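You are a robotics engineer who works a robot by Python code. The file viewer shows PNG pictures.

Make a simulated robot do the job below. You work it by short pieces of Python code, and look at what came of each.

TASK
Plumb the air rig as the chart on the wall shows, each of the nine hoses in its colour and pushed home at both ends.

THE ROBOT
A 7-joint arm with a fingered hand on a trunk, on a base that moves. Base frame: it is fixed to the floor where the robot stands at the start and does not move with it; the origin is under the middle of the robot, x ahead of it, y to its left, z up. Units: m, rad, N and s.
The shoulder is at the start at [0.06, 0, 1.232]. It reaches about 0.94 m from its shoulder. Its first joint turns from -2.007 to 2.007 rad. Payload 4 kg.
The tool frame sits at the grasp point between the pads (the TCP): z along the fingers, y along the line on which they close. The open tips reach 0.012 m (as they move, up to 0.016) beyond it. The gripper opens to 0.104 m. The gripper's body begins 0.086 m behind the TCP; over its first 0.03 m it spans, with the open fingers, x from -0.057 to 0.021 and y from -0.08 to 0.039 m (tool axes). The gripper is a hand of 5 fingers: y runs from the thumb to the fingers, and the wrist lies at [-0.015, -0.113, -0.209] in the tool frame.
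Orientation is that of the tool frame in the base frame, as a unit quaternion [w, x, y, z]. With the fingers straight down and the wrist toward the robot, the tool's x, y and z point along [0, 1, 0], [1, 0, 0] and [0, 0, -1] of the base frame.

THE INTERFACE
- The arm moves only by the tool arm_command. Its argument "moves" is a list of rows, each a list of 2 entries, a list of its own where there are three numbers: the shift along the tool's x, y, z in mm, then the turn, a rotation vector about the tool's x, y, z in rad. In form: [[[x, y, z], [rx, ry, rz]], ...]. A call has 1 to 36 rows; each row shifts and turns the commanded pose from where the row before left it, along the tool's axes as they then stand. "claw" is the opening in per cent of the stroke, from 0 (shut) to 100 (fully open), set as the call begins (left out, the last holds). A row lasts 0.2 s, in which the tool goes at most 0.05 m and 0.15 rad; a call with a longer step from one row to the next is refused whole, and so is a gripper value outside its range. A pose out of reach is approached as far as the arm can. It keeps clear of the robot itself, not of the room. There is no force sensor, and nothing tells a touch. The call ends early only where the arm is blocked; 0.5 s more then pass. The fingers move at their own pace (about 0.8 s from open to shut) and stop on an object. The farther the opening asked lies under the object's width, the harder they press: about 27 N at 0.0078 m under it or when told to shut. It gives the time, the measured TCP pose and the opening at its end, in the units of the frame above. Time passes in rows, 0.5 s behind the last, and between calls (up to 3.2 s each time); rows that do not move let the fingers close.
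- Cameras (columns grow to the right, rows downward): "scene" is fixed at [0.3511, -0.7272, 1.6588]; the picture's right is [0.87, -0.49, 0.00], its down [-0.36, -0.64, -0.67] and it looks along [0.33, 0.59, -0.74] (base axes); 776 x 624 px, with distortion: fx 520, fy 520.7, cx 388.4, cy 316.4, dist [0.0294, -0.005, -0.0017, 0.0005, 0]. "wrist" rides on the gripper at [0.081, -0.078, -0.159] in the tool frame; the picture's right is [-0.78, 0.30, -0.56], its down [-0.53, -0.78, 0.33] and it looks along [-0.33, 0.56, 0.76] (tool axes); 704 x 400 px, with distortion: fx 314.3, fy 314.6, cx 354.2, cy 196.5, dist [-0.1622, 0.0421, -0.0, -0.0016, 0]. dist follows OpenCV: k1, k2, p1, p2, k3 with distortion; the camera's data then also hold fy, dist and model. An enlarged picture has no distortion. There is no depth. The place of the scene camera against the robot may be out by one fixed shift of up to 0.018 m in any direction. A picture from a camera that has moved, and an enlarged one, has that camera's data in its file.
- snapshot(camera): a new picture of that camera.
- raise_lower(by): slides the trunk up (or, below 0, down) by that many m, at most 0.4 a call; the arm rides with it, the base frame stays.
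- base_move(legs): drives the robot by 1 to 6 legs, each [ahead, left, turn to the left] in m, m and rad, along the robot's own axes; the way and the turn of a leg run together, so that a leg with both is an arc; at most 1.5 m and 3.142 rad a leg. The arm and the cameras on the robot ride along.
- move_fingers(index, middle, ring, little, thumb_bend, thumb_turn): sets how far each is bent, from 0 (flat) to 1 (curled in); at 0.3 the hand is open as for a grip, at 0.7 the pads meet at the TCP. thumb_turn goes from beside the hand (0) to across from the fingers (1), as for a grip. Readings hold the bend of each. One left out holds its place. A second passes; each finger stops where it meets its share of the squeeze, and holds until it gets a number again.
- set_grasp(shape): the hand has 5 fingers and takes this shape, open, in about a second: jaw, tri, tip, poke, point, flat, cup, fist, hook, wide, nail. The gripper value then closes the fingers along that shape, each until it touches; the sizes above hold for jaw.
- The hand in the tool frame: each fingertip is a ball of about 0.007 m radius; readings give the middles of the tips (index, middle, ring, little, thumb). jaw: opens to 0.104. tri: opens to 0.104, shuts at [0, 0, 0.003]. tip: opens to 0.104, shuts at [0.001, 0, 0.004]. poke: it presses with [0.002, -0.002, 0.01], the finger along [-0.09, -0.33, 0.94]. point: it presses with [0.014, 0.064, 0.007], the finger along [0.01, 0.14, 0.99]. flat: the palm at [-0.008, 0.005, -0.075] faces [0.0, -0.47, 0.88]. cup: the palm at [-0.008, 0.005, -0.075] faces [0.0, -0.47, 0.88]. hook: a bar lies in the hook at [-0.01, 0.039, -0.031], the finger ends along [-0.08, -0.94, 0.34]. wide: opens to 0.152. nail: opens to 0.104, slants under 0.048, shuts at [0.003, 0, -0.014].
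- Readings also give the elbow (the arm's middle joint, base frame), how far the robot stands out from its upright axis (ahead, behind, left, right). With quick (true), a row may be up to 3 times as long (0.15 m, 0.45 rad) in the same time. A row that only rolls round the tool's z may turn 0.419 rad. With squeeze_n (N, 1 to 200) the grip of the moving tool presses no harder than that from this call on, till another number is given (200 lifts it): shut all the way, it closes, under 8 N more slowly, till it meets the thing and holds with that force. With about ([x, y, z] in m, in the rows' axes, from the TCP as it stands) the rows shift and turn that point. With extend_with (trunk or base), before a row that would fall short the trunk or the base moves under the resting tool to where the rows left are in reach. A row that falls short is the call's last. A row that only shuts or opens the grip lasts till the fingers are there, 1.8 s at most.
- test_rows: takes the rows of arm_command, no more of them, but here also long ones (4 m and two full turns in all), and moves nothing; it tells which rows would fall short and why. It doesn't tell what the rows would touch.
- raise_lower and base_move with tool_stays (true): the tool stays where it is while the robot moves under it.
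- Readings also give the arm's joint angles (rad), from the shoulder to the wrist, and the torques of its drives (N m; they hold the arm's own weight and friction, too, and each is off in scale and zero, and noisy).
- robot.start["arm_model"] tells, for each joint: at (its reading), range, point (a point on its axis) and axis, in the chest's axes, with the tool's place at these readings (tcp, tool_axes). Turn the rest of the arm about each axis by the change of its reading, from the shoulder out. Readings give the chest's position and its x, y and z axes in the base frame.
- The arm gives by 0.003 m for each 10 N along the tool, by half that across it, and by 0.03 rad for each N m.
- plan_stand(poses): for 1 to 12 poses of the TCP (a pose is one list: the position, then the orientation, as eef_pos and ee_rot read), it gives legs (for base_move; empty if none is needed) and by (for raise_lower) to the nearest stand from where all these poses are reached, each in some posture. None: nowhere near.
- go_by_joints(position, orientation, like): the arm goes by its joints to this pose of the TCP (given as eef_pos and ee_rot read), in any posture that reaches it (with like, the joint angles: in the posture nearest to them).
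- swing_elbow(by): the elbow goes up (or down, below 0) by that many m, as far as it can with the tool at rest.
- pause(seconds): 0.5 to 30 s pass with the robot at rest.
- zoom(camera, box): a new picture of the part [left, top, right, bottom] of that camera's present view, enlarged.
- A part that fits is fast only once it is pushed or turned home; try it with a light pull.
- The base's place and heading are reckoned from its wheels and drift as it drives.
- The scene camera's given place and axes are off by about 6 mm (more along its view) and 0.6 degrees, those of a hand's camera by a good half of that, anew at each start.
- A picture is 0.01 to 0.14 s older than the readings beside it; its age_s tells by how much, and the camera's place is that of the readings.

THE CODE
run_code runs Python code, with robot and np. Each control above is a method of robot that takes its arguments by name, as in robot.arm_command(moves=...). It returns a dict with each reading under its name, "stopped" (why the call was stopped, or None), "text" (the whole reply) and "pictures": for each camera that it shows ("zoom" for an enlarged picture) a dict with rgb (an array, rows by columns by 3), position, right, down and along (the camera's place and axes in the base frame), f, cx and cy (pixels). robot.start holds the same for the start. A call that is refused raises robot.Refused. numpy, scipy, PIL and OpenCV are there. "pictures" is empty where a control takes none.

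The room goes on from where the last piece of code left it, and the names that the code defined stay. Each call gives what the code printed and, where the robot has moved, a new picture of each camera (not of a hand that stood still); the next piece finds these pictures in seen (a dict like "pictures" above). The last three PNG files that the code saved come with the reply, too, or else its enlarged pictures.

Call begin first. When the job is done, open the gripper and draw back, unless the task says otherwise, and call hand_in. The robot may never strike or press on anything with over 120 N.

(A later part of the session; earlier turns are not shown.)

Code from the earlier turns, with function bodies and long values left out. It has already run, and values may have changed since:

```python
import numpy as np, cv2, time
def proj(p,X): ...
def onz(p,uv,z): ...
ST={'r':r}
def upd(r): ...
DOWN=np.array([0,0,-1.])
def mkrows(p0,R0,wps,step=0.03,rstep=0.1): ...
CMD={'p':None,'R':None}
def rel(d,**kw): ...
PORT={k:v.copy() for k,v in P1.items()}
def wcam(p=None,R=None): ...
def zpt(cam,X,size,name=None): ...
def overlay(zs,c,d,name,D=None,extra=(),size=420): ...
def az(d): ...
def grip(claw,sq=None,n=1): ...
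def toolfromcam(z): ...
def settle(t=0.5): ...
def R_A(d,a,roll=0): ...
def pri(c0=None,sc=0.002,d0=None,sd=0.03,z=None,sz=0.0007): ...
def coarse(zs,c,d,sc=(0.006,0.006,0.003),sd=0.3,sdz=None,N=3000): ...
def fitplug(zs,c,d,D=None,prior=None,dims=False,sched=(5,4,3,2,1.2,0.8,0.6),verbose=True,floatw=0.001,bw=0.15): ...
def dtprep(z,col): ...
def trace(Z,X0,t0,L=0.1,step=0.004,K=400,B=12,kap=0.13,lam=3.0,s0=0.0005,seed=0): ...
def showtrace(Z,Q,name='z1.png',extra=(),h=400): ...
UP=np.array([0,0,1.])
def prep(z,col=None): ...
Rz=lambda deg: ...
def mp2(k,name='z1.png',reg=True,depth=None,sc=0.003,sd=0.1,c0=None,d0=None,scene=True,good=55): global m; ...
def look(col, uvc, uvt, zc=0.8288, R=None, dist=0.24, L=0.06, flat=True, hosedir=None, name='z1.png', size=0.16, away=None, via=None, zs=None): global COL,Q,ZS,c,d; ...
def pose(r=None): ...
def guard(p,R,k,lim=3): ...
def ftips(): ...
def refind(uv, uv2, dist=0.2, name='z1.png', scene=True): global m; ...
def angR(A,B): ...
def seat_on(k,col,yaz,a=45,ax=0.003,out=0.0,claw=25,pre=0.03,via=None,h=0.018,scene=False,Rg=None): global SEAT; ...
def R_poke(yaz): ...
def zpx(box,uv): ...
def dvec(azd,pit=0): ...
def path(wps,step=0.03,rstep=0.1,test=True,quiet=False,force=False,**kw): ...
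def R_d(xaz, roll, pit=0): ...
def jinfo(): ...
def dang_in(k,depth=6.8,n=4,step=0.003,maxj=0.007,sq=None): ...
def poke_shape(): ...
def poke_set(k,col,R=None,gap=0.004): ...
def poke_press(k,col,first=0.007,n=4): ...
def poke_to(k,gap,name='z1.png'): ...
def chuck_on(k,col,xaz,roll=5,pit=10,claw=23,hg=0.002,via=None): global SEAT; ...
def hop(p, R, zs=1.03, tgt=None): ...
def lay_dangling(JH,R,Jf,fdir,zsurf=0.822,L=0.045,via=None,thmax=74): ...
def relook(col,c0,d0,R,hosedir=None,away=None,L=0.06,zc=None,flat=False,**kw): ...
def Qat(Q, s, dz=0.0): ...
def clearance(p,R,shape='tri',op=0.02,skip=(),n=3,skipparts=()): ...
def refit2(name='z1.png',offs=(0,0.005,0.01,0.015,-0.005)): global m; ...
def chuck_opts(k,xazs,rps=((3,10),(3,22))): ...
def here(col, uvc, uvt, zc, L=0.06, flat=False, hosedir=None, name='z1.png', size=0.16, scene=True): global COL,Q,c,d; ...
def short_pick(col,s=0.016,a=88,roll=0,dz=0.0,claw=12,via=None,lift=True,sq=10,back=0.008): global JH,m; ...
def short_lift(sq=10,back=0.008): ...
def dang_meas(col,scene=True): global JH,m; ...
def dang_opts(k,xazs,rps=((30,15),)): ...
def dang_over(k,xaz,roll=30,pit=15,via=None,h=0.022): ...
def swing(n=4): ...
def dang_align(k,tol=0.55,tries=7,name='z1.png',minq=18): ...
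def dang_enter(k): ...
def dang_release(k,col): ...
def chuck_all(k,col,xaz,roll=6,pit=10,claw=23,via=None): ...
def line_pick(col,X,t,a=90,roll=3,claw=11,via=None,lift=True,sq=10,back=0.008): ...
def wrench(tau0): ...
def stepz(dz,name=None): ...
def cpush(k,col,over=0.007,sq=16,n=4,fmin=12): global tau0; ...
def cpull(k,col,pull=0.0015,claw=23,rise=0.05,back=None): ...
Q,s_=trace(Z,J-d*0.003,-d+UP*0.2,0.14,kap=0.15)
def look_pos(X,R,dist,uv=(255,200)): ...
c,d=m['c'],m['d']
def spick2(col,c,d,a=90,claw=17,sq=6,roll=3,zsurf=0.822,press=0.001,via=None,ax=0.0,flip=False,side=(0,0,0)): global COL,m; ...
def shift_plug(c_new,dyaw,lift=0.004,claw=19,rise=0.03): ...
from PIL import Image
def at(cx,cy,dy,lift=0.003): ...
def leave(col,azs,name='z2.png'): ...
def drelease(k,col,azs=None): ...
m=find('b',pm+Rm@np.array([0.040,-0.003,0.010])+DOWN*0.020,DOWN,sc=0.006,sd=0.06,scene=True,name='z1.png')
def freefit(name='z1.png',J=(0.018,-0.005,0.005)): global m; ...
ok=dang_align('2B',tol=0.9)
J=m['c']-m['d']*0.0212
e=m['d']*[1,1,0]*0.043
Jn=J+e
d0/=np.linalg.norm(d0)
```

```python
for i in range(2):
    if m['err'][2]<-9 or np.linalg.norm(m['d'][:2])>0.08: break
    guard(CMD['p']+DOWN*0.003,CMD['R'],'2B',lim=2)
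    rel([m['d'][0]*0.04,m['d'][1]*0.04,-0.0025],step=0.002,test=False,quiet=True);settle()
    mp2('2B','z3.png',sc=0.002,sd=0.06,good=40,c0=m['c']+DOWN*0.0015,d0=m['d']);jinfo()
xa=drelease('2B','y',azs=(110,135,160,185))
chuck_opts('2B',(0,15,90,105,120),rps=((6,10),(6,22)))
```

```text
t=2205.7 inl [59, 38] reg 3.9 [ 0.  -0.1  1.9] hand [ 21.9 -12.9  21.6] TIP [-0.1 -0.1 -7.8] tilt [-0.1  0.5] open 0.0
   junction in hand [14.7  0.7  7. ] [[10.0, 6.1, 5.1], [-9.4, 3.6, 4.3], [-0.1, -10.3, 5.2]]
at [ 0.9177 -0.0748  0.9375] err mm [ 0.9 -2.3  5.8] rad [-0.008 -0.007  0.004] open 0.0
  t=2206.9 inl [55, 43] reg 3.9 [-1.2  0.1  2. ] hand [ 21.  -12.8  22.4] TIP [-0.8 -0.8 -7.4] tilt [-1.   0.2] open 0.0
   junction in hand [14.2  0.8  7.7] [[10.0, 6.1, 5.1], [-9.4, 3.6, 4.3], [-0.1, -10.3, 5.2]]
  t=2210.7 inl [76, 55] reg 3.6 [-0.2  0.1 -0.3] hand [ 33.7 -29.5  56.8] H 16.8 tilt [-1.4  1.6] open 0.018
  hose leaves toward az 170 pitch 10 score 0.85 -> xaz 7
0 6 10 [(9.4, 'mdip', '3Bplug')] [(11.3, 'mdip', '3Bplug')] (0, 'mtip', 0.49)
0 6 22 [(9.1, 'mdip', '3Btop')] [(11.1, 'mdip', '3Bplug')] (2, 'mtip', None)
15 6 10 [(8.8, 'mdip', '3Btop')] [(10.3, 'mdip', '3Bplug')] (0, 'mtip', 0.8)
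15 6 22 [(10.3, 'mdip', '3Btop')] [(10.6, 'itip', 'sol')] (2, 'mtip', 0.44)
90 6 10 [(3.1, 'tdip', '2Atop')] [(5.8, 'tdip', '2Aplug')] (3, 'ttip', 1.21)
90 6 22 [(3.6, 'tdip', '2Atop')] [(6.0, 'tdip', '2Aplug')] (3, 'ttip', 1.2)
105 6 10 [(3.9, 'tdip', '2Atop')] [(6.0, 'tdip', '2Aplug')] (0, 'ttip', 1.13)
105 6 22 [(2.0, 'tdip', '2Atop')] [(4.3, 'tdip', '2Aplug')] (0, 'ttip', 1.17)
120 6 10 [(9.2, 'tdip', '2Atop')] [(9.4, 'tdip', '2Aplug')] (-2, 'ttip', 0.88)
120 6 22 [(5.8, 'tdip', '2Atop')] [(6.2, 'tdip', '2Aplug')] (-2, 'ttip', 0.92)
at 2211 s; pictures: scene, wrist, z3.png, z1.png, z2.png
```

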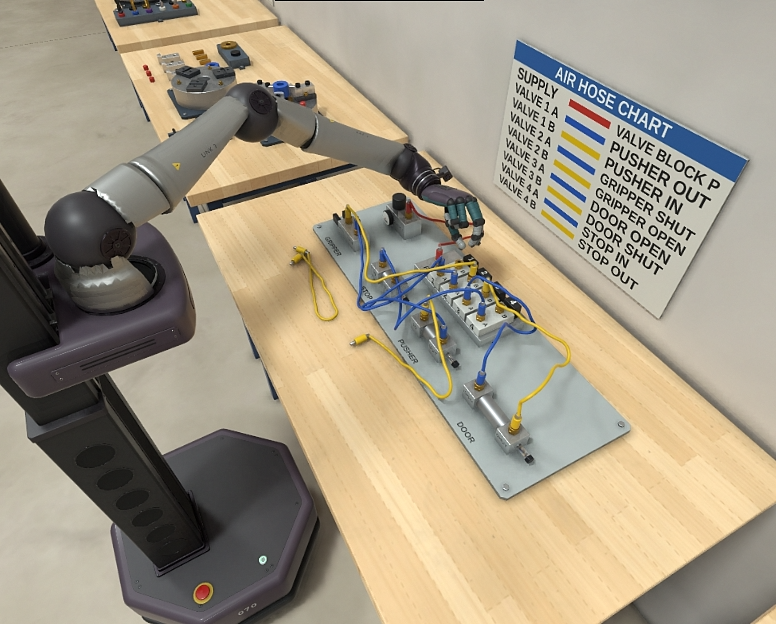

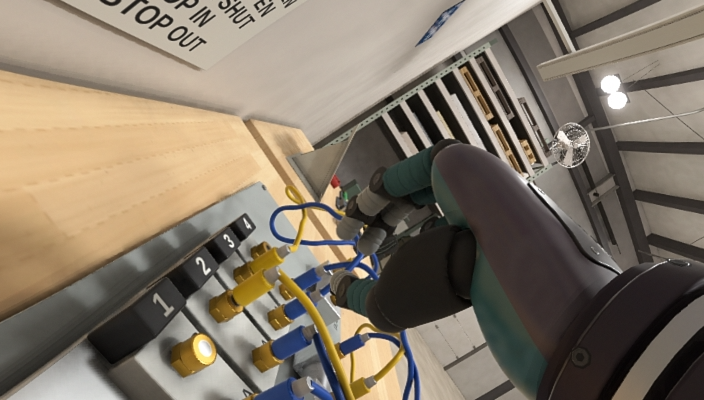

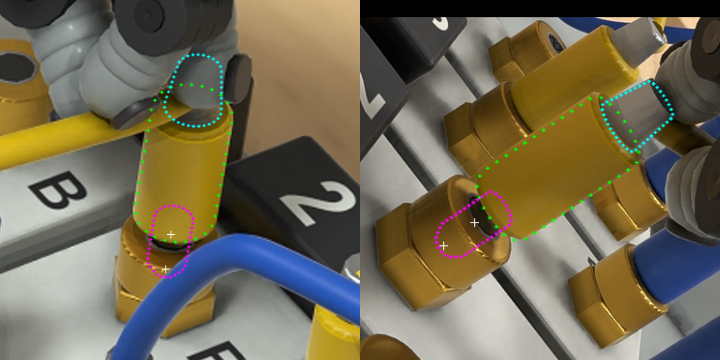

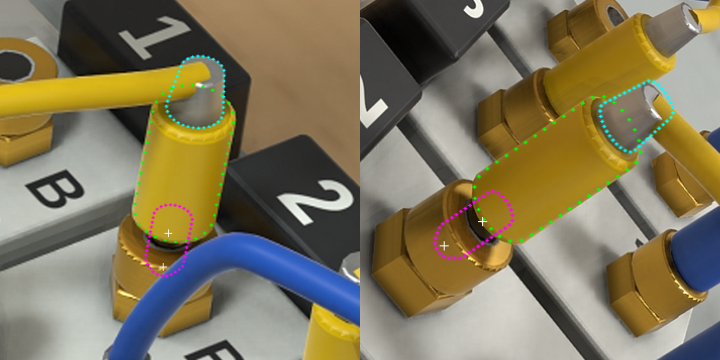

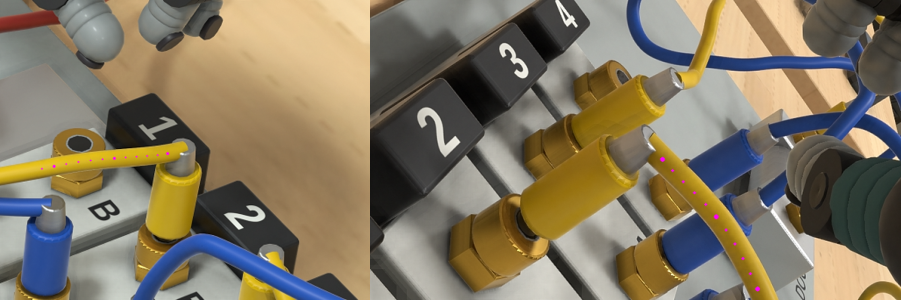

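```python
chuck_opts('2B',(10,20),rps=((10,10),(15,10)))
ok=chuck_all('2B','y',12,12,10,claw=22)
```

```text
10 10 10 [(9.7, 'mdip', '3Btop')] [(11.6, 'mdip', '3Bplug')] (0, 'mtip', 0.73)
10 15 10 [(11.6, 'mdip', '3Btop')] [(13.4, 'mdip', '3Bplug')] (1, 'mtip', 0.74)
20 10 10 [(10.7, 'mdip', '3Btop')] [(12.0, 'mdip', '3Bplug')] (1, 'mtip', 0.91)
20 15 10 [(12.5, 'mdip', '3Btop')] [(13.1, 'itip', 'sol')] (1, 'mtip', 0.93)
 clear [(10.1, 'mdip', '3Btop')] [(11.8, 'mdip', '3Bplug')]
  t=2213.5 inl [58, 87] reg 3.3 [ 0.2  0.3 -0.5] hand [ 5.8 -3.7 33.6] H 16.3 tilt [-1.8  0.8] open 0.0237
   e [  0.6  -0.2 -29.2]
   e(kin) [-1.9 -1.2 -0.2]
   e(kin) [-1.4 -1.3  0.7]
  t=2216.8 inl [56, 71] reg 2.7 [-1.1 -0.3  1. ] hand [-0.2  1.5  5.2] H 16.4 tilt [-1.9  0.5] open 0.0237
   e [-0.5  0.6  0.2]
   [[8.6, 8.6, 3.2], [-9.0, 10.9, 3.7], [-0.3, -12.2, 3.0]] 0.008
at [ 0.9318 -0.0728  0.9066] err mm [ 0.9 -0.9  4.3] rad [-0.008 -0.005  0.004] open 0.0076
  t=2220.0 inl [63, 31] reg 3.1 [-1.6 -0.4  1.4] hand [-0.5  0.5  4. ] H 13.5 tilt [-2.2  0.1] open 0.0076
    give [ 0.9 -0.9  4.3] F [  1.6  -0.9 -10.4] [[7.9, 8.9, 3.1], [-9.0, 10.9, 3.7], [-0.9, -11.0, 2.2]]
at [ 0.9314 -0.0728  0.9062] err mm [ 1.4 -0.9  6.4] rad [-0.01  -0.008  0.005] open 0.0079
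  t=2221.0 inl [64, 42] reg 3.1 [-0.  -0.9  1.2] hand [-1.1  1.4  3.5] H 13.7 tilt [-0.8  0.7] open 0.0079
    give [ 1.3 -1.   6.3] F [  0.   -0.9 -13.8] [[7.9, 8.9, 3.1], [-9.0, 10.9, 3.7], [-0.9, -11.0, 2.2]]
at [ 0.9304 -0.0724  0.9058] err mm [ 0.8 -0.8  8.5] rad [-0.01  -0.01   0.003] open 0.008
  t=2221.8 inl [39, 55] reg 3.1 [-0.1 -1.   1.4] hand [-0.8  1.3  2. ] H 14.9 tilt [-0.7 -0.5] open 0.008
    give [ 0.7 -0.8  8.3] F [ -0.2  -1.2 -16.9] [[7.9, 8.9, 3.1], [-9.0, 10.9, 3.7], [-0.9, -11.0, 2.2]]
at [ 0.9302 -0.0724  0.9055] err mm [ 0.9 -0.6 10.7] rad [-0.01  -0.01   0.003] open 0.008
  t=2222.8 inl [63, 35] reg 3.0 [-0.7 -0.7  1.4] hand [-1.1  1.9  2.8] H 13.5 tilt [0.2 1. ] open 0.0081
    give [ 2.6 -1.2 10.8] F [ -0.1  -1.7 -19.1] [[7.9, 8.9, 3.1], [-9.0, 10.9, 3.7], [-0.5, -9.4, 1.8]]
pushed False
at 2223 s; pictures: scene, wrist, z2.png, z1.png
```

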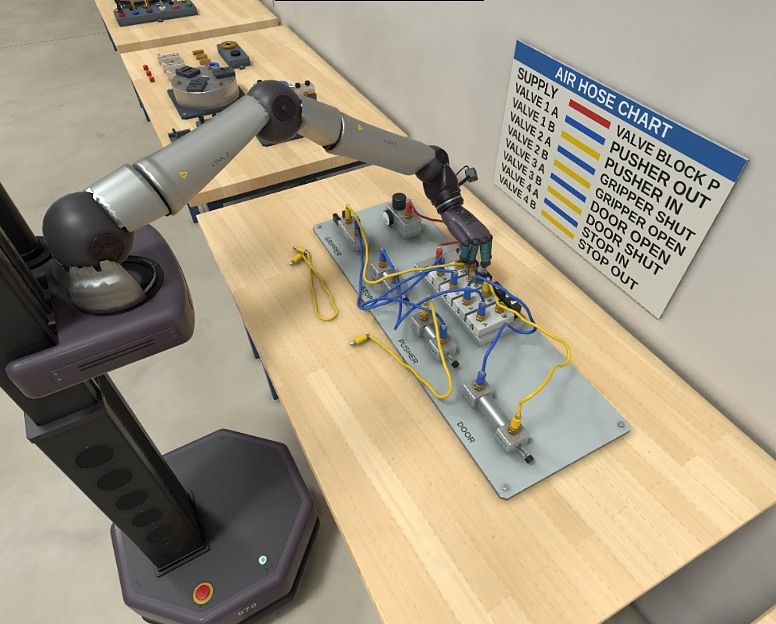

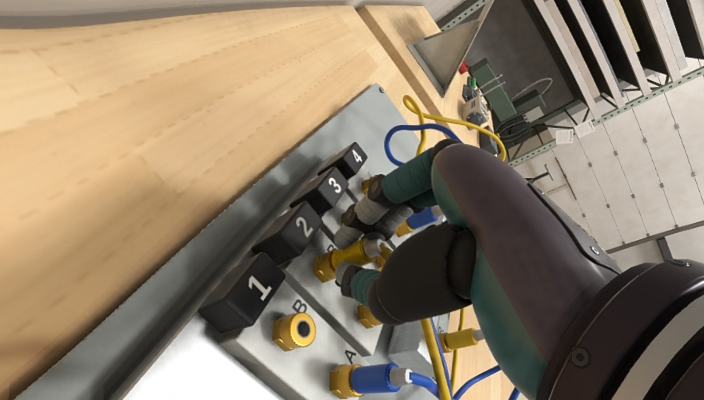

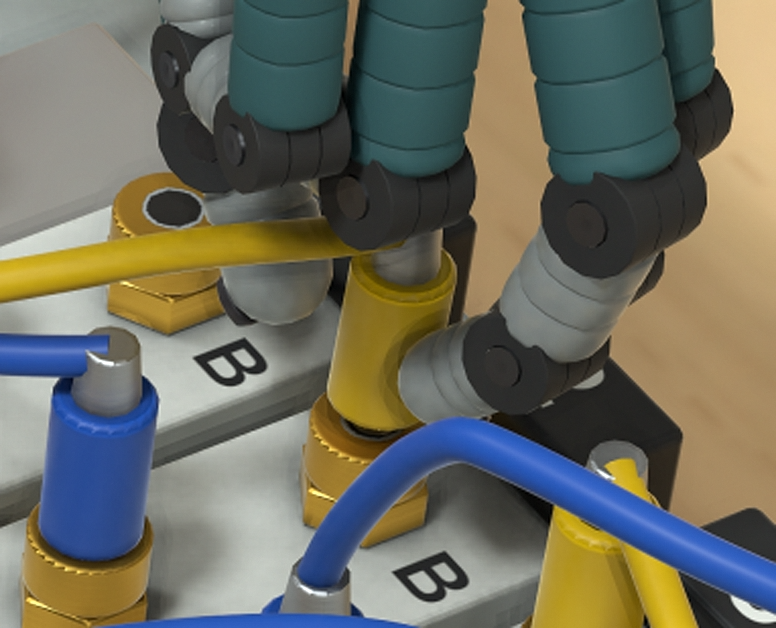

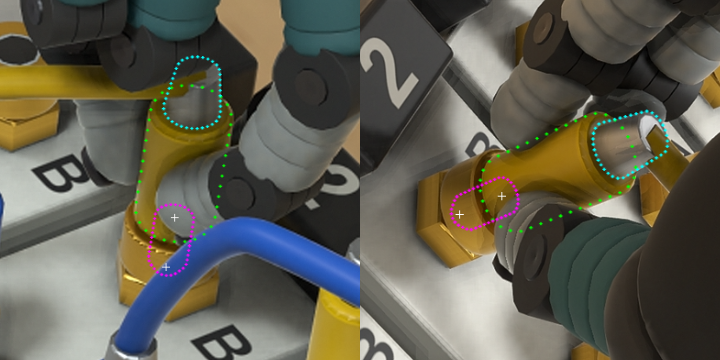

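```python
cpull('2B','y',claw=22)
zpt('scene',PORT['2B']+[-0.02,0,0.015],0.1,'z2.png')
```

```text
pull: hand rose 1.4 mm, give -0.1 F [-5.   0.1  0.2]
  t=2224.4 inl [55, 45] reg 3.2 [-0.6 -0.3  0.7] hand [-0.3  2.   4. ] H 12.9 tilt [0.8 0.2] open 0.0077
at [ 0.93   -0.0719  0.9053] err mm [ 0.7 -0.1  7.7] rad [-0.009 -0.011  0.007] open 0.0079
  t=2229.7 inl [74, 74] reg 3.3 [-1.1  0.6 -0.3] hand [ 8.8 -8.4 46.6] H 12.3 tilt [ 0.4 -0.1] open 0.022
{'DO': 'b', 'DS': 'y', 'PI': 'y', 'PO': 'b', '4A': 'b', '3B': 'y', '3A': 'b', 'P': 'r', 'SUP': 'r', 'SI': 'b', '1A': 'b', 'GO': 'y', 'GS': 'b', '2A': 'b', '2B': 'y'}
at 2230 s; pictures: scene, wrist, z3.png, z2.png
```

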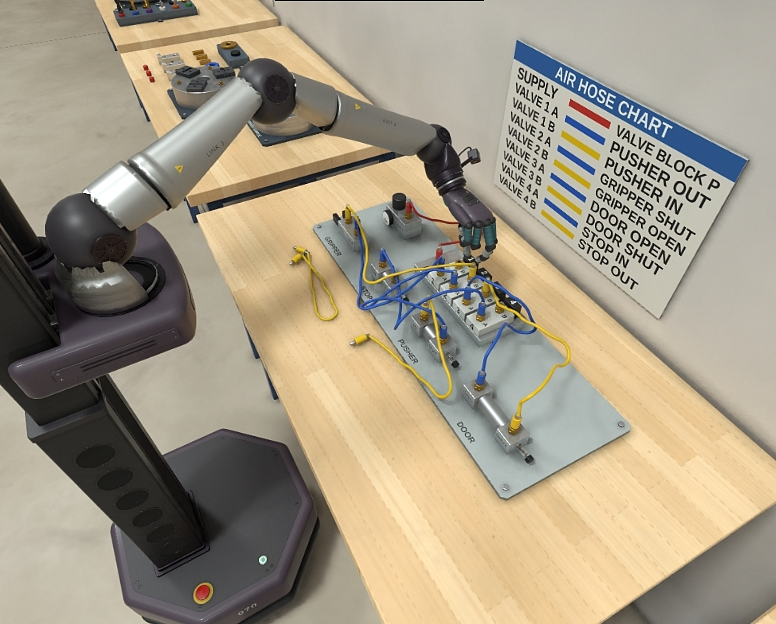

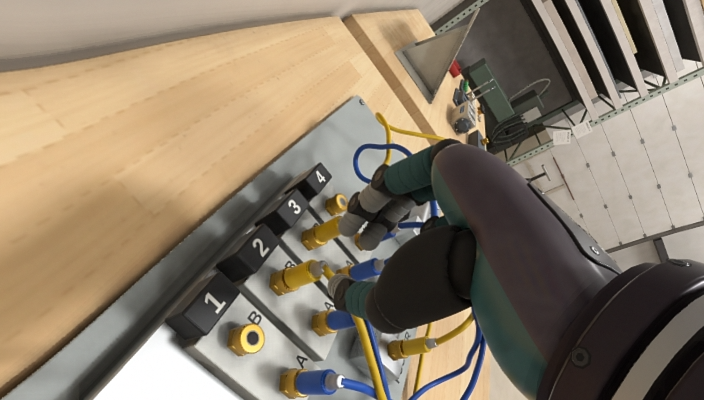

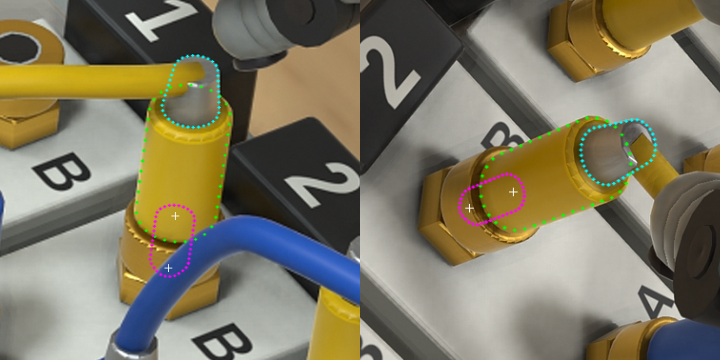

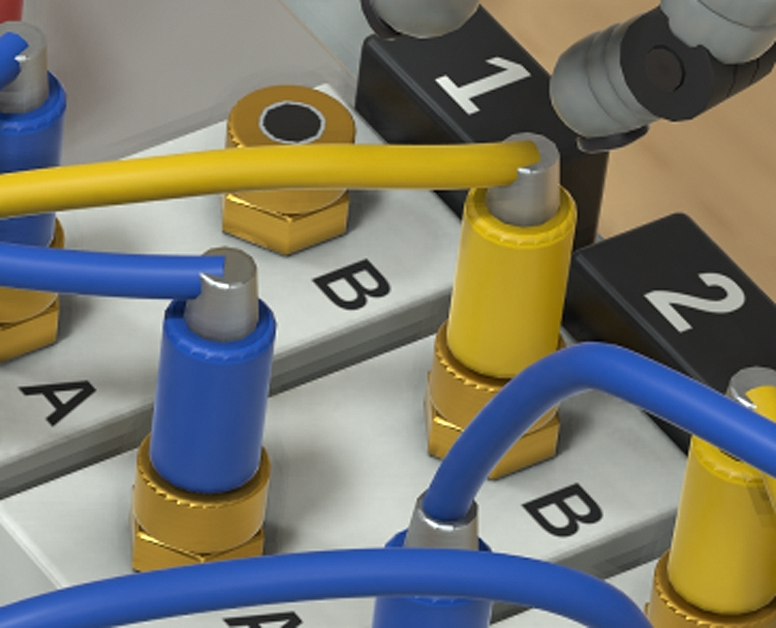

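```python
R1=R_d(90,-5,25)
path([(CMD['p']+UP*0.10+[-0.03,0,0],R_d(20,10,10)),(np.array([0.82,-0.08,1.10]),R1)],step=0.03,rstep=0.12,quiet=True,claw=16);settle()
zpt('wrist',np.array([0.79,0.0,0.9]),0.25,'z1.png')
Image.fromarray(wcam()['rgb']).resize((1408,800),Image.LANCZOS).save('w.png') if 'rgb' in wcam() else None
zpt('scene',np.array([0.80,0.0,0.9]),0.25,'z2.png')
```

```text
at 2234 s; pictures: scene, wrist, z1.png, z2.png
```

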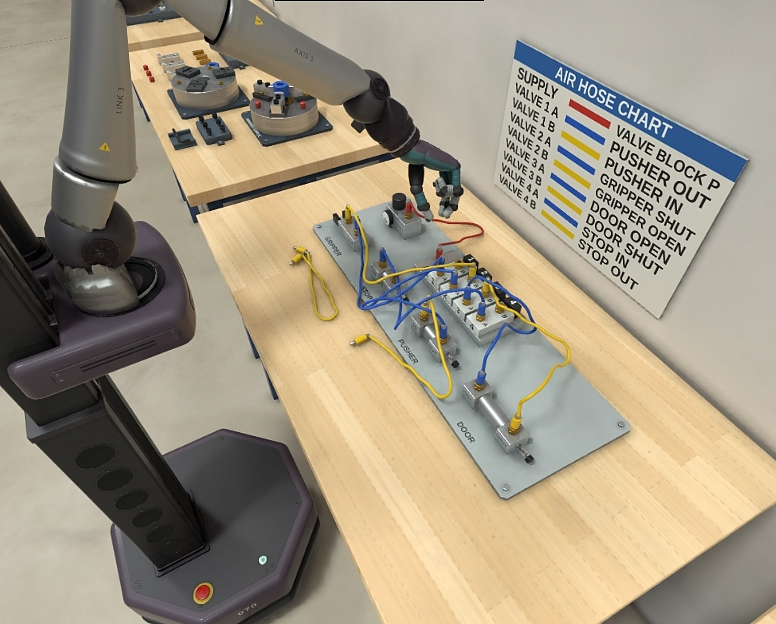

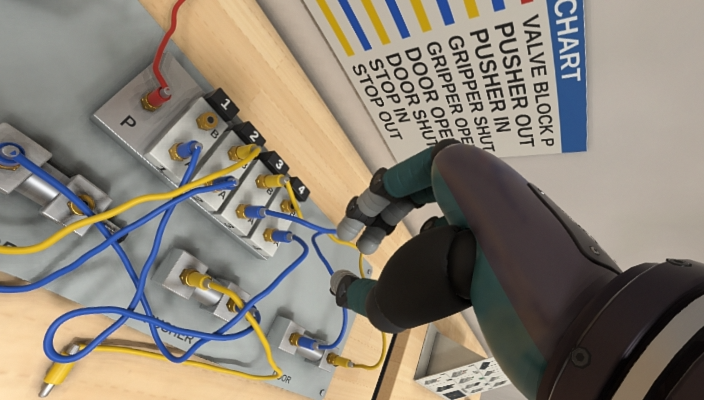

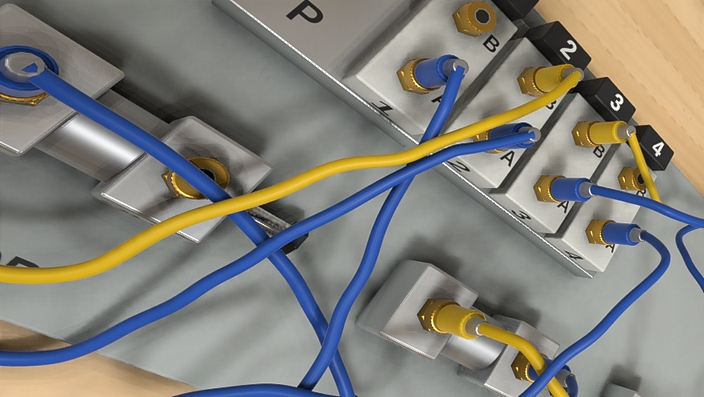

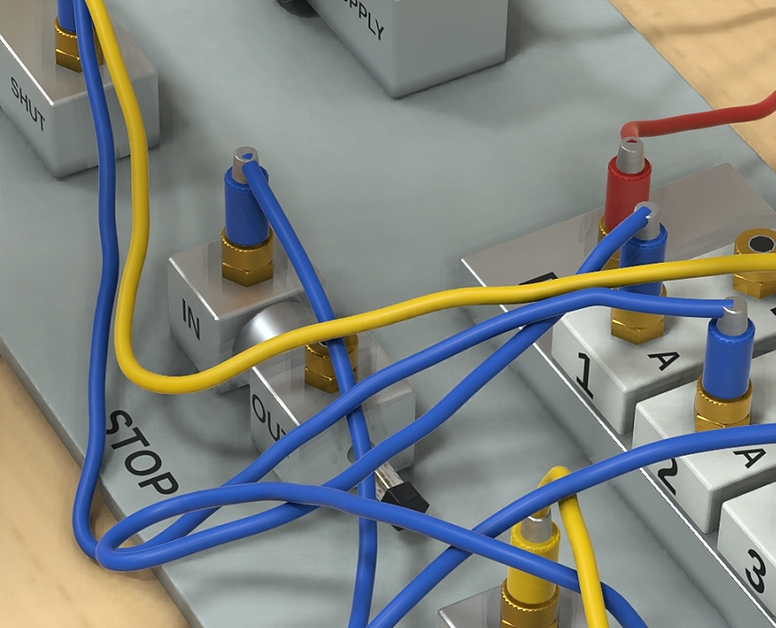

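```python
def tr3(col,X0,t0,L,ctr,size=0.26,name='z1.png',kap=0.16,spread=(0,),dns=(0.0,)):
    Z=[dtprep(zpt('scene',ctr,size),col),dtprep(zpt('wrist',ctr,size),col)];best=None
    for a_ in spread:
        for dn in dns:
            t1=Rz(a_)@t0+DOWN*dn;t1/=np.linalg.norm(t1);Qh,s_=trace(Z,X0+t1*0.005,t1,L,kap=kap)
            if best is None or s_.mean()>best[1].mean(): best=(Qh,s_)
    Qh,s_=best;showtrace(Z,Qh,name,h=340);return Qh,s_
SO=PORT['SO']
QB2,s=tr3('b',PORT['SI']+UP*0.033,dvec(-95),0.13,SO+[0,0,0.02],spread=(-10,0,10),dns=(0,0.3));print(np.round(QB2[::3]-SO,3),np.round(s[::3],1))
QY1,s=tr3('y',PORT['2B']+UP*0.033,dvec(165),0.25,SO+[0.05,-0.02,0.03],size=0.32,name='z2.png',spread=(-10,0,10),dns=(-0.2,0.1));print(np.round(QY1[::4]-SO,3),np.round(s[::4],1))
```

```text
[[ 0.001  0.053  0.032]
 [ 0.     0.043  0.028]
 [ 0.001  0.032  0.023]
 [ 0.     0.022  0.018]
 [-0.001  0.01   0.014]
 [-0.002 -0.     0.009]
 [-0.002 -0.008  0.001]
 [-0.001 -0.01  -0.011]
 [ 0.001 -0.009 -0.022]
 [ 0.003 -0.003 -0.032]
 [ 0.006  0.006 -0.04 ]] [1.  1.  1.  1.  1.  0.6 1.  0.9 1.  1.  1. ]
[[ 0.138 -0.09   0.041]
 [ 0.123 -0.085  0.044]
 [ 0.108 -0.08   0.046]
 [ 0.094 -0.073  0.045]
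 [ 0.08  -0.065  0.043]
 [ 0.066 -0.057  0.04 ]
 [ 0.052 -0.05   0.037]
 [ 0.04  -0.041  0.033]
 [ 0.029 -0.031  0.028]
 [ 0.016 -0.023  0.024]
 [ 0.002 -0.017  0.019]
 [-0.011 -0.008  0.014]
 [-0.024 -0.002  0.008]
 [-0.038  0.002  0.002]
 [-0.05   0.009 -0.005]
 [-0.057  0.023 -0.011]] [0.8 1.  0.8 0.8 0.9 0.7 0.8 0.8 0.8 0.8 0.9 0.8 0.8 0.8 0.8 0.9]
at 2234 s; pictures: z1.png, z2.png
```

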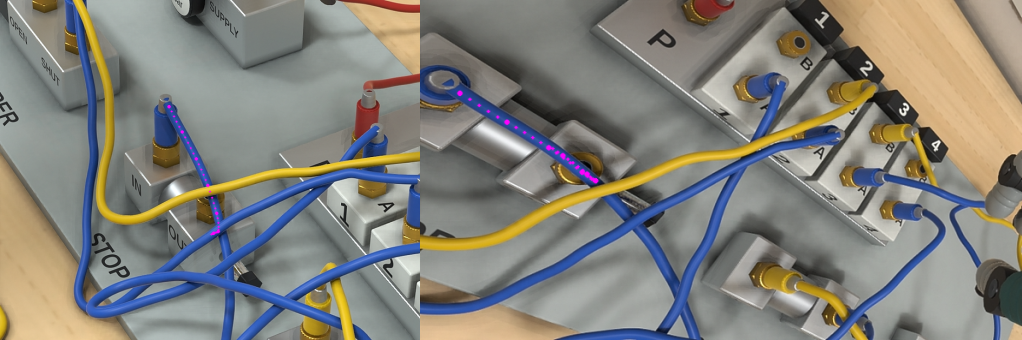

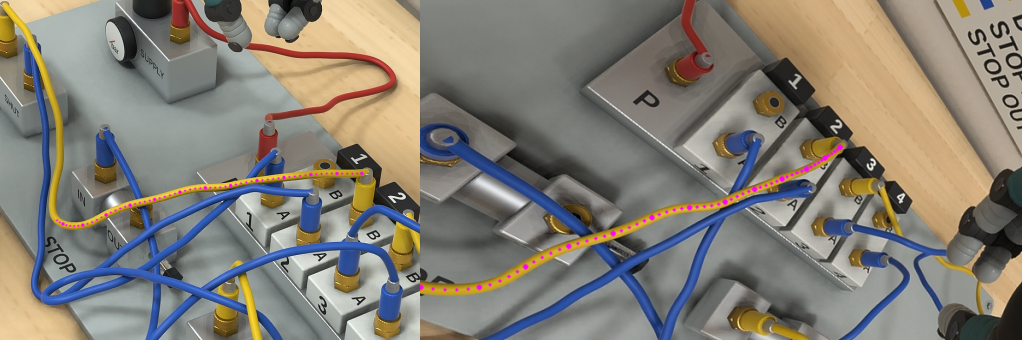

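```python
R1=R_d(95,5,0)
look('y',(361,340),(352,343),zc=0.8288,R=R1,L=0.07,hosedir=dvec(-75,8),name='z1.png',away=[(np.array([0.66,-0.1,1.08]),R1)],via=[(np.array([0.62,-0.13,1.0]),R1)])
print(np.round(Q[:12],4))
zpt('scene',np.array([0.72,-0.12,0.88]),0.36,'z2.png')
```

```text
at [ 0.6609 -0.1043  1.0778] err mm [ 0.9 -4.3 -2.2] rad [-0.001 -0.003  0.005] open 0.0179
 clear [(140.8, 'idip', 'PIhose', 1.0), (50.1, 'ttip', 'table', 1.0)]
at [ 0.6494 -0.1411  0.8834] err mm [ 2.7 -4.2 -1.6] rad [ 0.002 -0.     0.006] open 0.0179
c [ 0.6541 -0.069   0.8286] az -177 pitch 1 inl [76, 98] hose az 109 z [6.7 6.6 6.5 5.9 4.9 3.9 3.2 2.9 2.9 2.9] score [0.6 0.8 0.8 0.8 0.9 0.9 0.9 0.9 0.9 0.9]
[[ 0.6758 -0.0724  0.8287]
 [ 0.6767 -0.0757  0.8286]
 [ 0.6777 -0.0791  0.8286]
 [ 0.6789 -0.0826  0.8286]
 [ 0.6802 -0.0863  0.8285]
 [ 0.6817 -0.0901  0.8283]
 [ 0.6831 -0.0939  0.8279]
 [ 0.6846 -0.0976  0.8274]
 [ 0.686  -0.1013  0.8269]
 [ 0.6873 -0.105   0.8264]
 [ 0.6885 -0.1088  0.8259]
 [ 0.6897 -0.1125  0.8255]]
at 2239 s; pictures: scene, wrist, z1.png, z2.png
```

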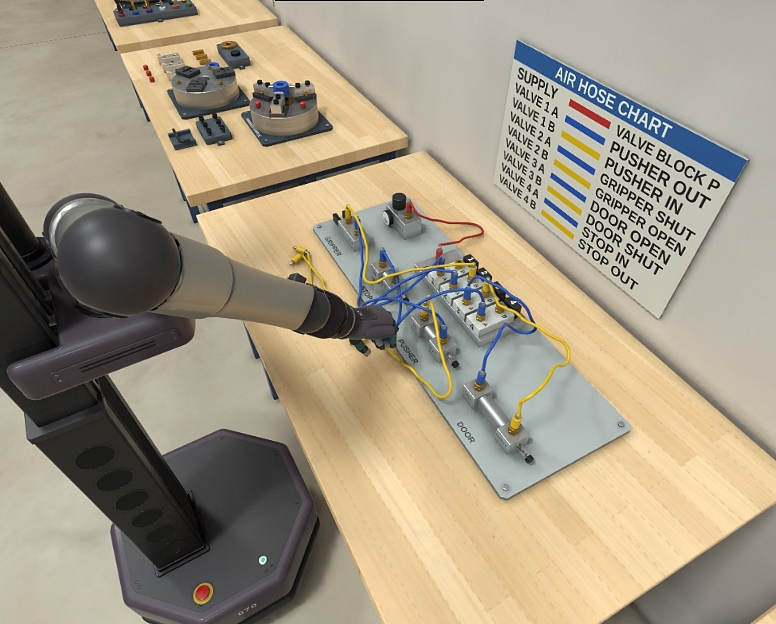

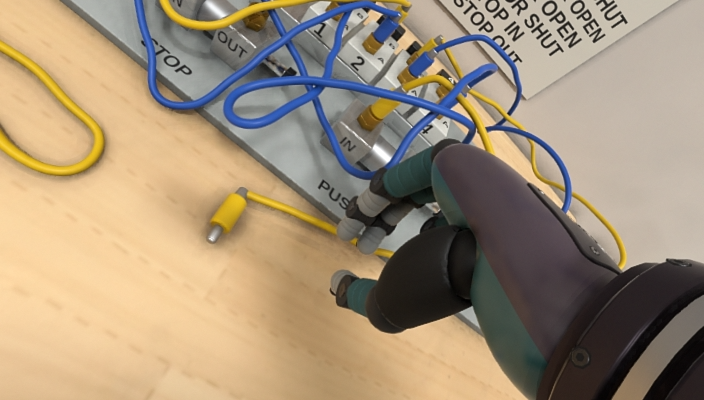

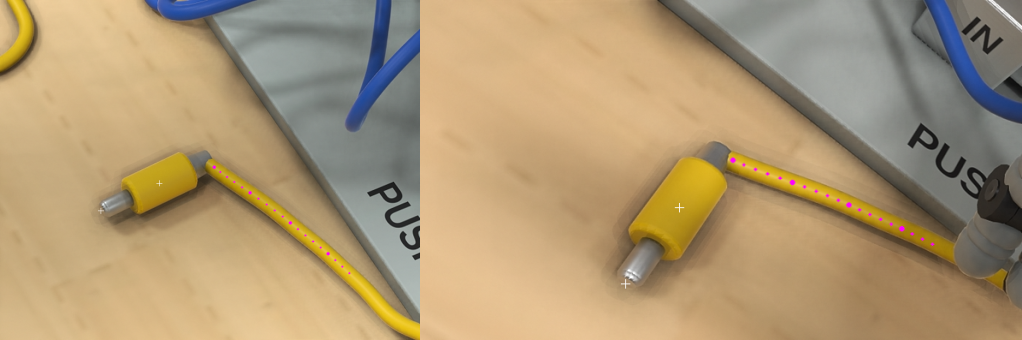

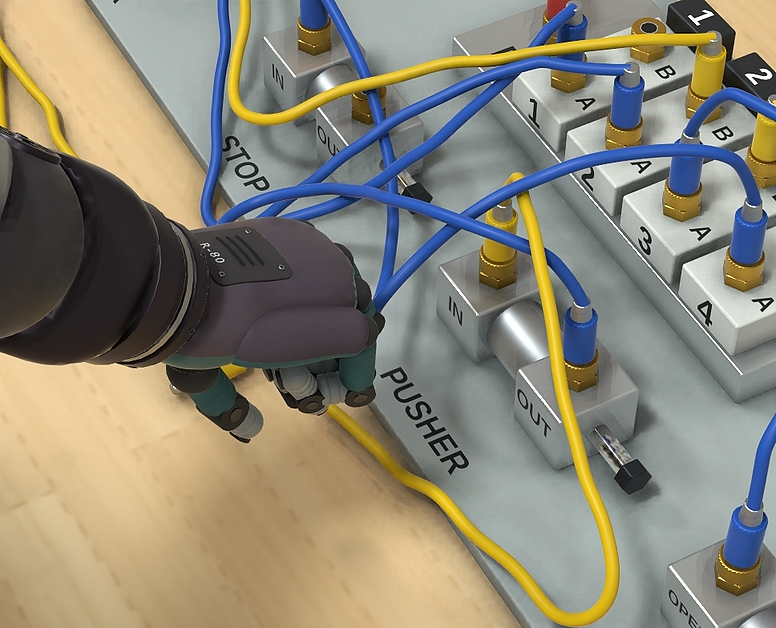

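```python
A=Q[:7];t=A[0]-A[-1];t[2]=0;t/=np.linalg.norm(t);X=Qat(Q,0.0185)[3].copy();X[2]=0.8298;print(X,az(t))
line_pick('y',X,t,a=90,roll=-2,claw=11,lift=False,via=[(np.array([0.66,-0.1,0.875]),R_A(t,90,-2))])
zpt('scene',X,0.12,'z2.png')
```

```text
[ 0.6804 -0.0868  0.8298] 108.83466245878684
 clear [(40.8, 'ttip', 'table', 1.0), (35.9, 'mtip', 'panel', 1.0), (14.9, 'mtip', 'panel', 1.0), (-0.8, 'ttip', 'table', 1.0)]
at [ 0.6779 -0.0908  0.8466] err mm [-1.1 -3.8 -2.8] rad [ 0.    -0.002  0.002] open 0.0095
  t=2240.8 locate score 0.95 inl [91] shift [-1.3  1.  -1.1] hand [ 30.6 -15.8  17.7] a=101.0 dy=-0.96
  t=2242.8 locate score 0.78 inl [95] shift [ 0.6  7.8 -1.3] hand [ 30.2 -16.9   5.9] a=99.4 dy=-0.96
   e [5.1 1.6 1.9]
Traceback (most recent call last):
  File "code406", line 2, in <module>
    line_pick('y',X,t,a=90,roll=-2,claw=11,lift=False,via=[(np.array([0.66,-0.1,0.875]),R_A(t,90,-2))])
    ~~~~~~~~~^^^^^^^^^^^^^^^^^^^^^^^^^^^^^^^^^^^^^^^^^^^^^^^^^^^^^^^^^^^^^^^^^^^^^^^^^^^^^^^^^^^^^^^^^^
  File "code293", line 3, in line_pick
    hose_approach(col,c,d,Q2,3,a=a,roll=roll,claw=claw,pre=0.04,via=via)
    ~~~~~~~~~~~~~^^^^^^^^^^^^^^^^^^^^^^^^^^^^^^^^^^^^^^^^^^^^^^^^^^^^^^^
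  File "code105", line 11, in hose_approach
    if np.linalg.norm(m['shift'])>0.004 or m['q'][0]<15: raise RuntimeError('plug moved?')
                                                         ^^^^^^^^^^^^^^^^^^^^^^^^^^^^^^^^^
RuntimeError: plug moved?
at 2243 s; pictures: scene, wrist, 3648_zoom.png, 3651_zoom.png
```

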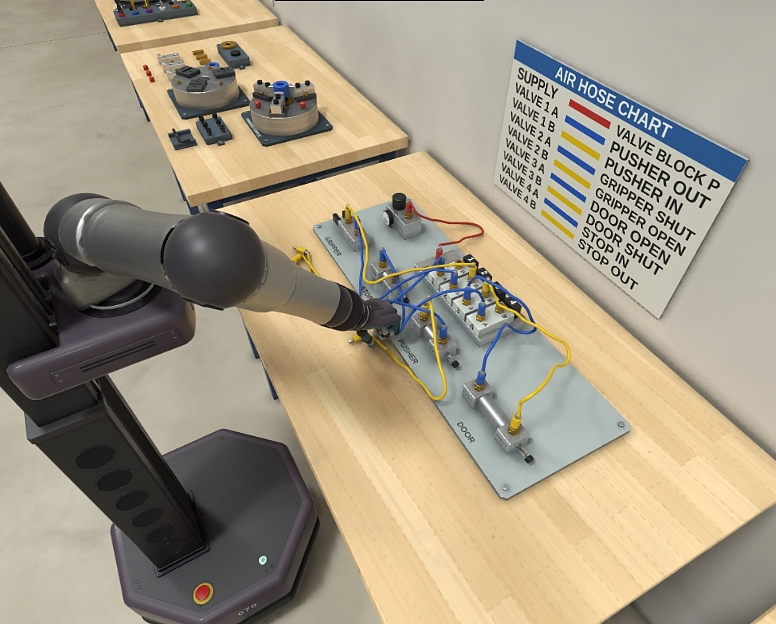

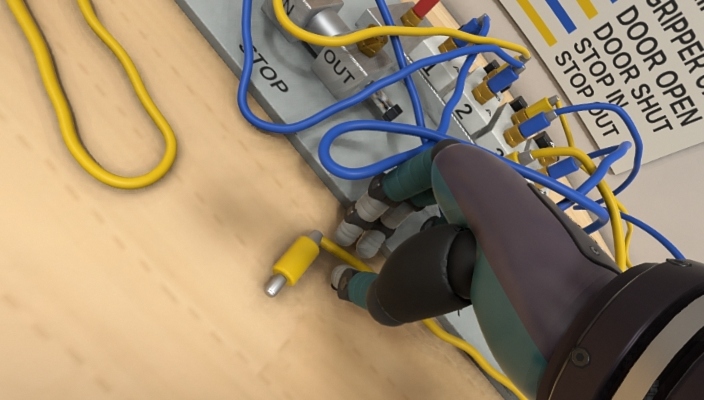

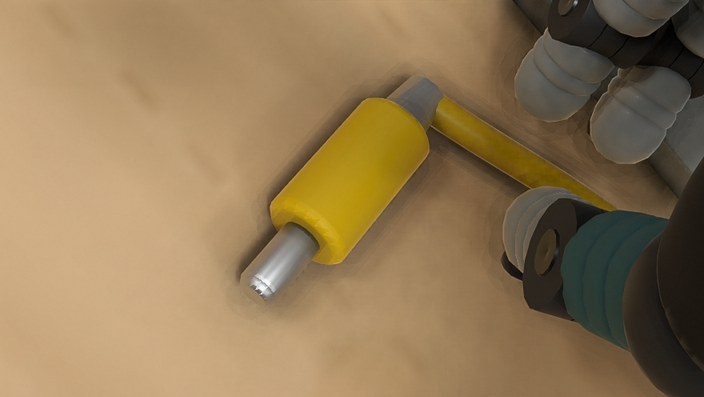

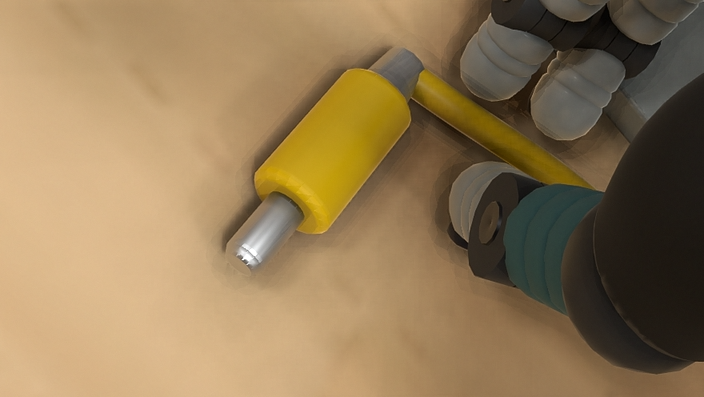

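```python
def refit_flat(col,uvc,uvt,z=0.8286):
    global c,d
    w=wcam();c0=onz(w,uvc,z);d0=onz(w,uvt,z)-c0;d0/=np.linalg.norm(d0)
    zw=prep(zpt('wrist',c0,0.12),col)
    c1,d1,s=coarse([zw],c0,d0,(0.002,0.002,0.001),0.1,0.03)
    c,d,q=fitplug([zw],c1,d1,sched=(2.2,1.3,0.8,0.6),bw=0.2,verbose=False,prior=pri(c1,0.004,d1,0.1,z=z,sz=0.0005))
    pt,Rt=toolfromcam(zw);J=Rt.T@(c-d*0.0225-pt);print('c',np.round(c,4),'az %.0f'%az(d),q,'top in hand',np.round(J*1000,1),'tcp',np.round(pose()[0],4))
    overlay([zw],c,d,'z1.png',size=360);return J
J=refit_flat('y',(297,258),(269,293))
rel(CMD['R']@np.array([J[0]-0.0190,0.0012,0])*[1,1,0],step=0.003,test=False,quiet=True);settle()
w=wcam();J=refit_flat('y',proj(w,c),proj(w,c+d*0.025));print(pose()[0]-CMD['p'])
zpt('wrist',pose()[0],0.1,'z2.png')
```

```text
c [ 0.657  -0.0609  0.8287] az -175 [52] top in hand [24.4  7.   0.6] tcp [ 0.681  -0.0842  0.8341]
c [ 0.6562 -0.0614  0.8287] az -177 [67] top in hand [17.9  5.   4.7] tcp [ 0.681  -0.0784  0.834 ]
[ 0.0014 -0.0031 -0.0017]
at 2244 s; pictures: scene, wrist, z1.png, z2.png
```

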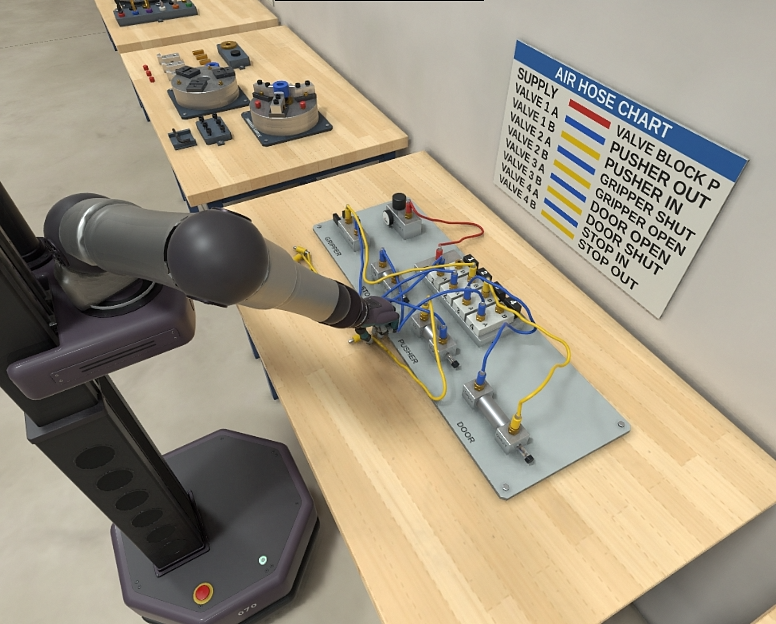

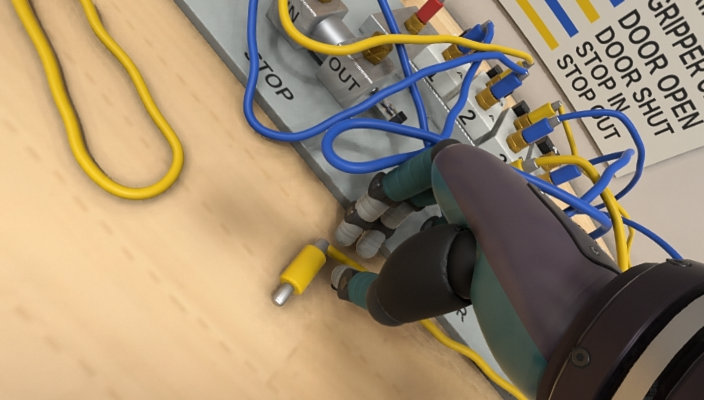

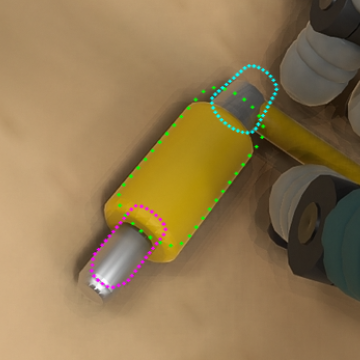

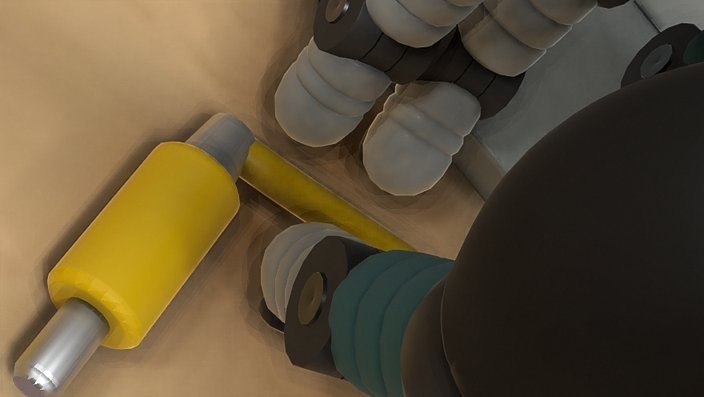

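```python
rel(DOWN*0.0028,test=False,quiet=True);print(pose()[0],pose()[0]-CMD['p'])
grip(0,sq=10);print(ftips(),ST['r']['opening'])
path([(CMD['p']+[-0.004,-0.002,0.015],None,0.005),(CMD['p']+[-0.03,-0.015,0.04],None,0.01),(CMD['p']+[-0.045,-0.035,0.09],R_d(100,20,10),0.015)],test=False,quiet=True,rstep=0.07);settle();print(ftips())
upd(robot.pause(seconds=3));COL='y'
freefit('z1.png',J=(0.019,-0.004,0.007))
zpt('scene',np.array([0.72,-0.15,0.88]),0.36,'z2.png')
```

```text
[ 0.6798 -0.0792  0.8332] [ 0.0002 -0.0039  0.0003]
[[8.9, 2.8, 4.0], [-7.9, 5.8, 5.5], [0.6, -11.5, 5.3]] 0.0
[[9.5, 4.2, 5.2], [-8.0, 7.1, 5.9], [1.2, -10.5, 5.0]]
  inl [0, 101] ch [ 25.8 -14.9  21. ] dh [ 0.23 -0.35  0.91] tilt [-1.5  3. ]
   junction in hand [20.9 -7.5  1.8] [[9.5, 4.2, 5.2], [-8.0, 7.1, 5.9], [1.2, -10.5, 5.0]]
at 2256 s; pictures: scene, wrist, z1.png, z2.png
```

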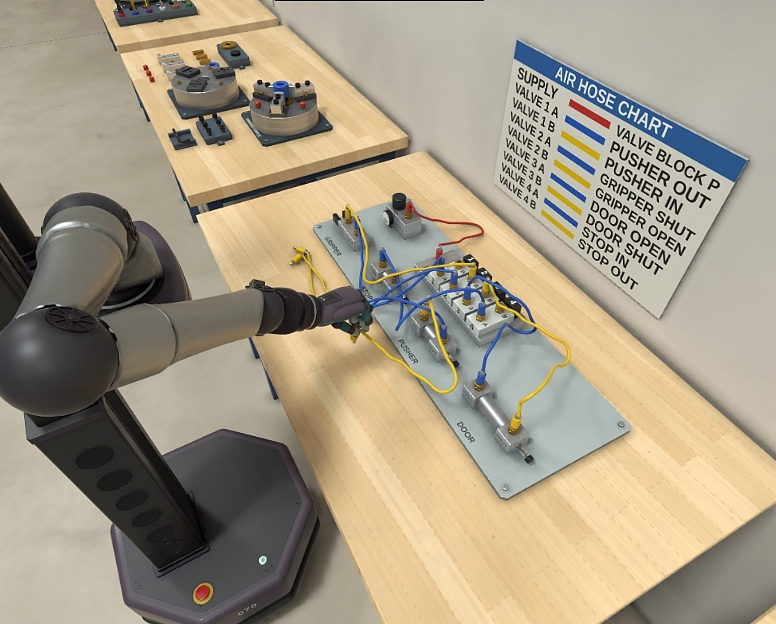

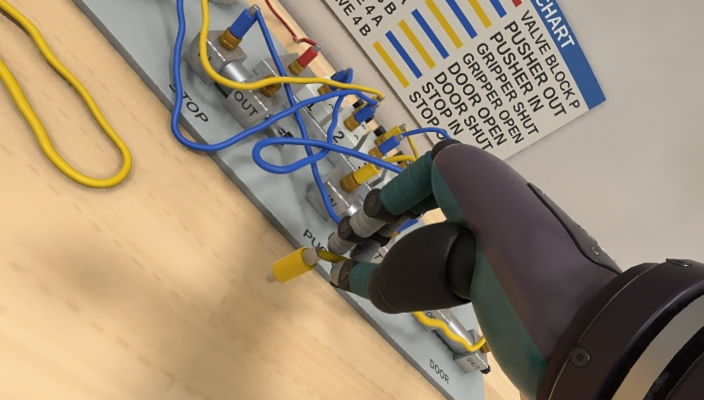

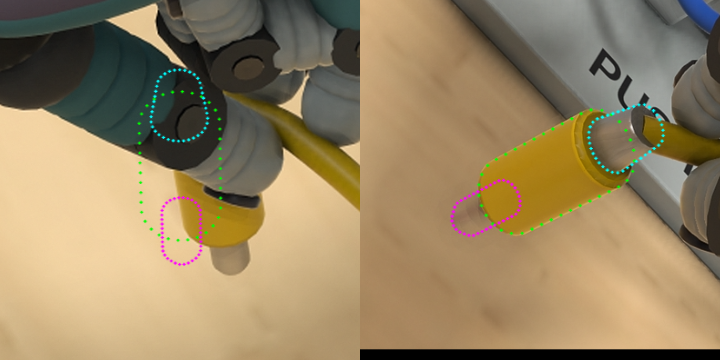

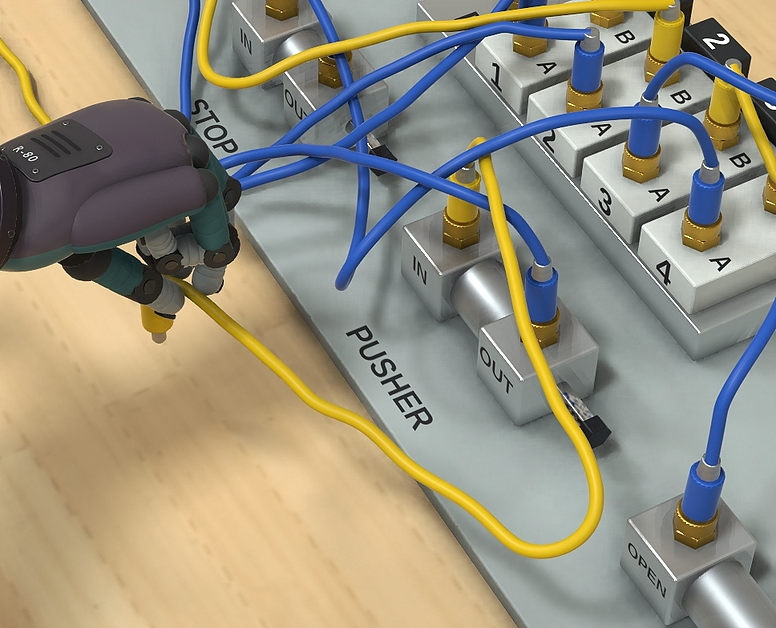

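```python
JH=np.array([0.0185,-0.0045,0.0075])
dang_opts('1B',(15,30,45,60),rps=((28,15),))
wps=[(np.array([0.65,-0.13,1.05]),R_d(95,20,0)),(np.array([0.74,-0.09,1.18]),R_d(70,22,-12)),(np.array([0.86,-0.04,1.14]),R_d(45,26,0)),(np.array([0.905,-0.035,1.03]),R_d(35,28,15))]
rows,_,_=mkrows(CMD['p'],CMD['R'],wps+[(np.array([0.915,-0.04,0.94]),R_d(35,28,15))],0.04,0.14);print(len(rows),robot.test_rows(moves=rows[:36])['text'].split('\n')[0])
path(wps,step=0.018,rstep=0.06,quiet=True);settle(1.0)
print(ftips(),np.round(ST['r']['joint angles'],2))
zpt('scene',np.array([0.82,-0.1,0.97]),0.45,'z2.png')
```

```text
28 15 15 [(17.2, 'ttip', '1Atop')] (22, 'mtip', 0.33) (1, 'mtip', 0.33)
28 15 30 [(17.9, 'ttip', '1Atop')] (21, 'mtip', 0.46) (-2, 'mtip', 0.46)
28 15 45 [(14.7, 'tdip', '1Atop')] (19, 'ttip', 0.57) (0, 'ttip', 0.57)
28 15 60 [(13.6, 'tdip', '1Atop')] (17, 'ttip', 0.72) (-4, 'ttip', 0.72)
19 every row is in reach
[[9.5, 4.2, 5.2], [-7.6, 6.3, 5.4], [-0.3, -10.6, 5.7]] [ 0.22  1.07  0.7   1.38  1.25 -1.46 -1.24]
at 2264 s; pictures: scene, wrist, z2.png
```

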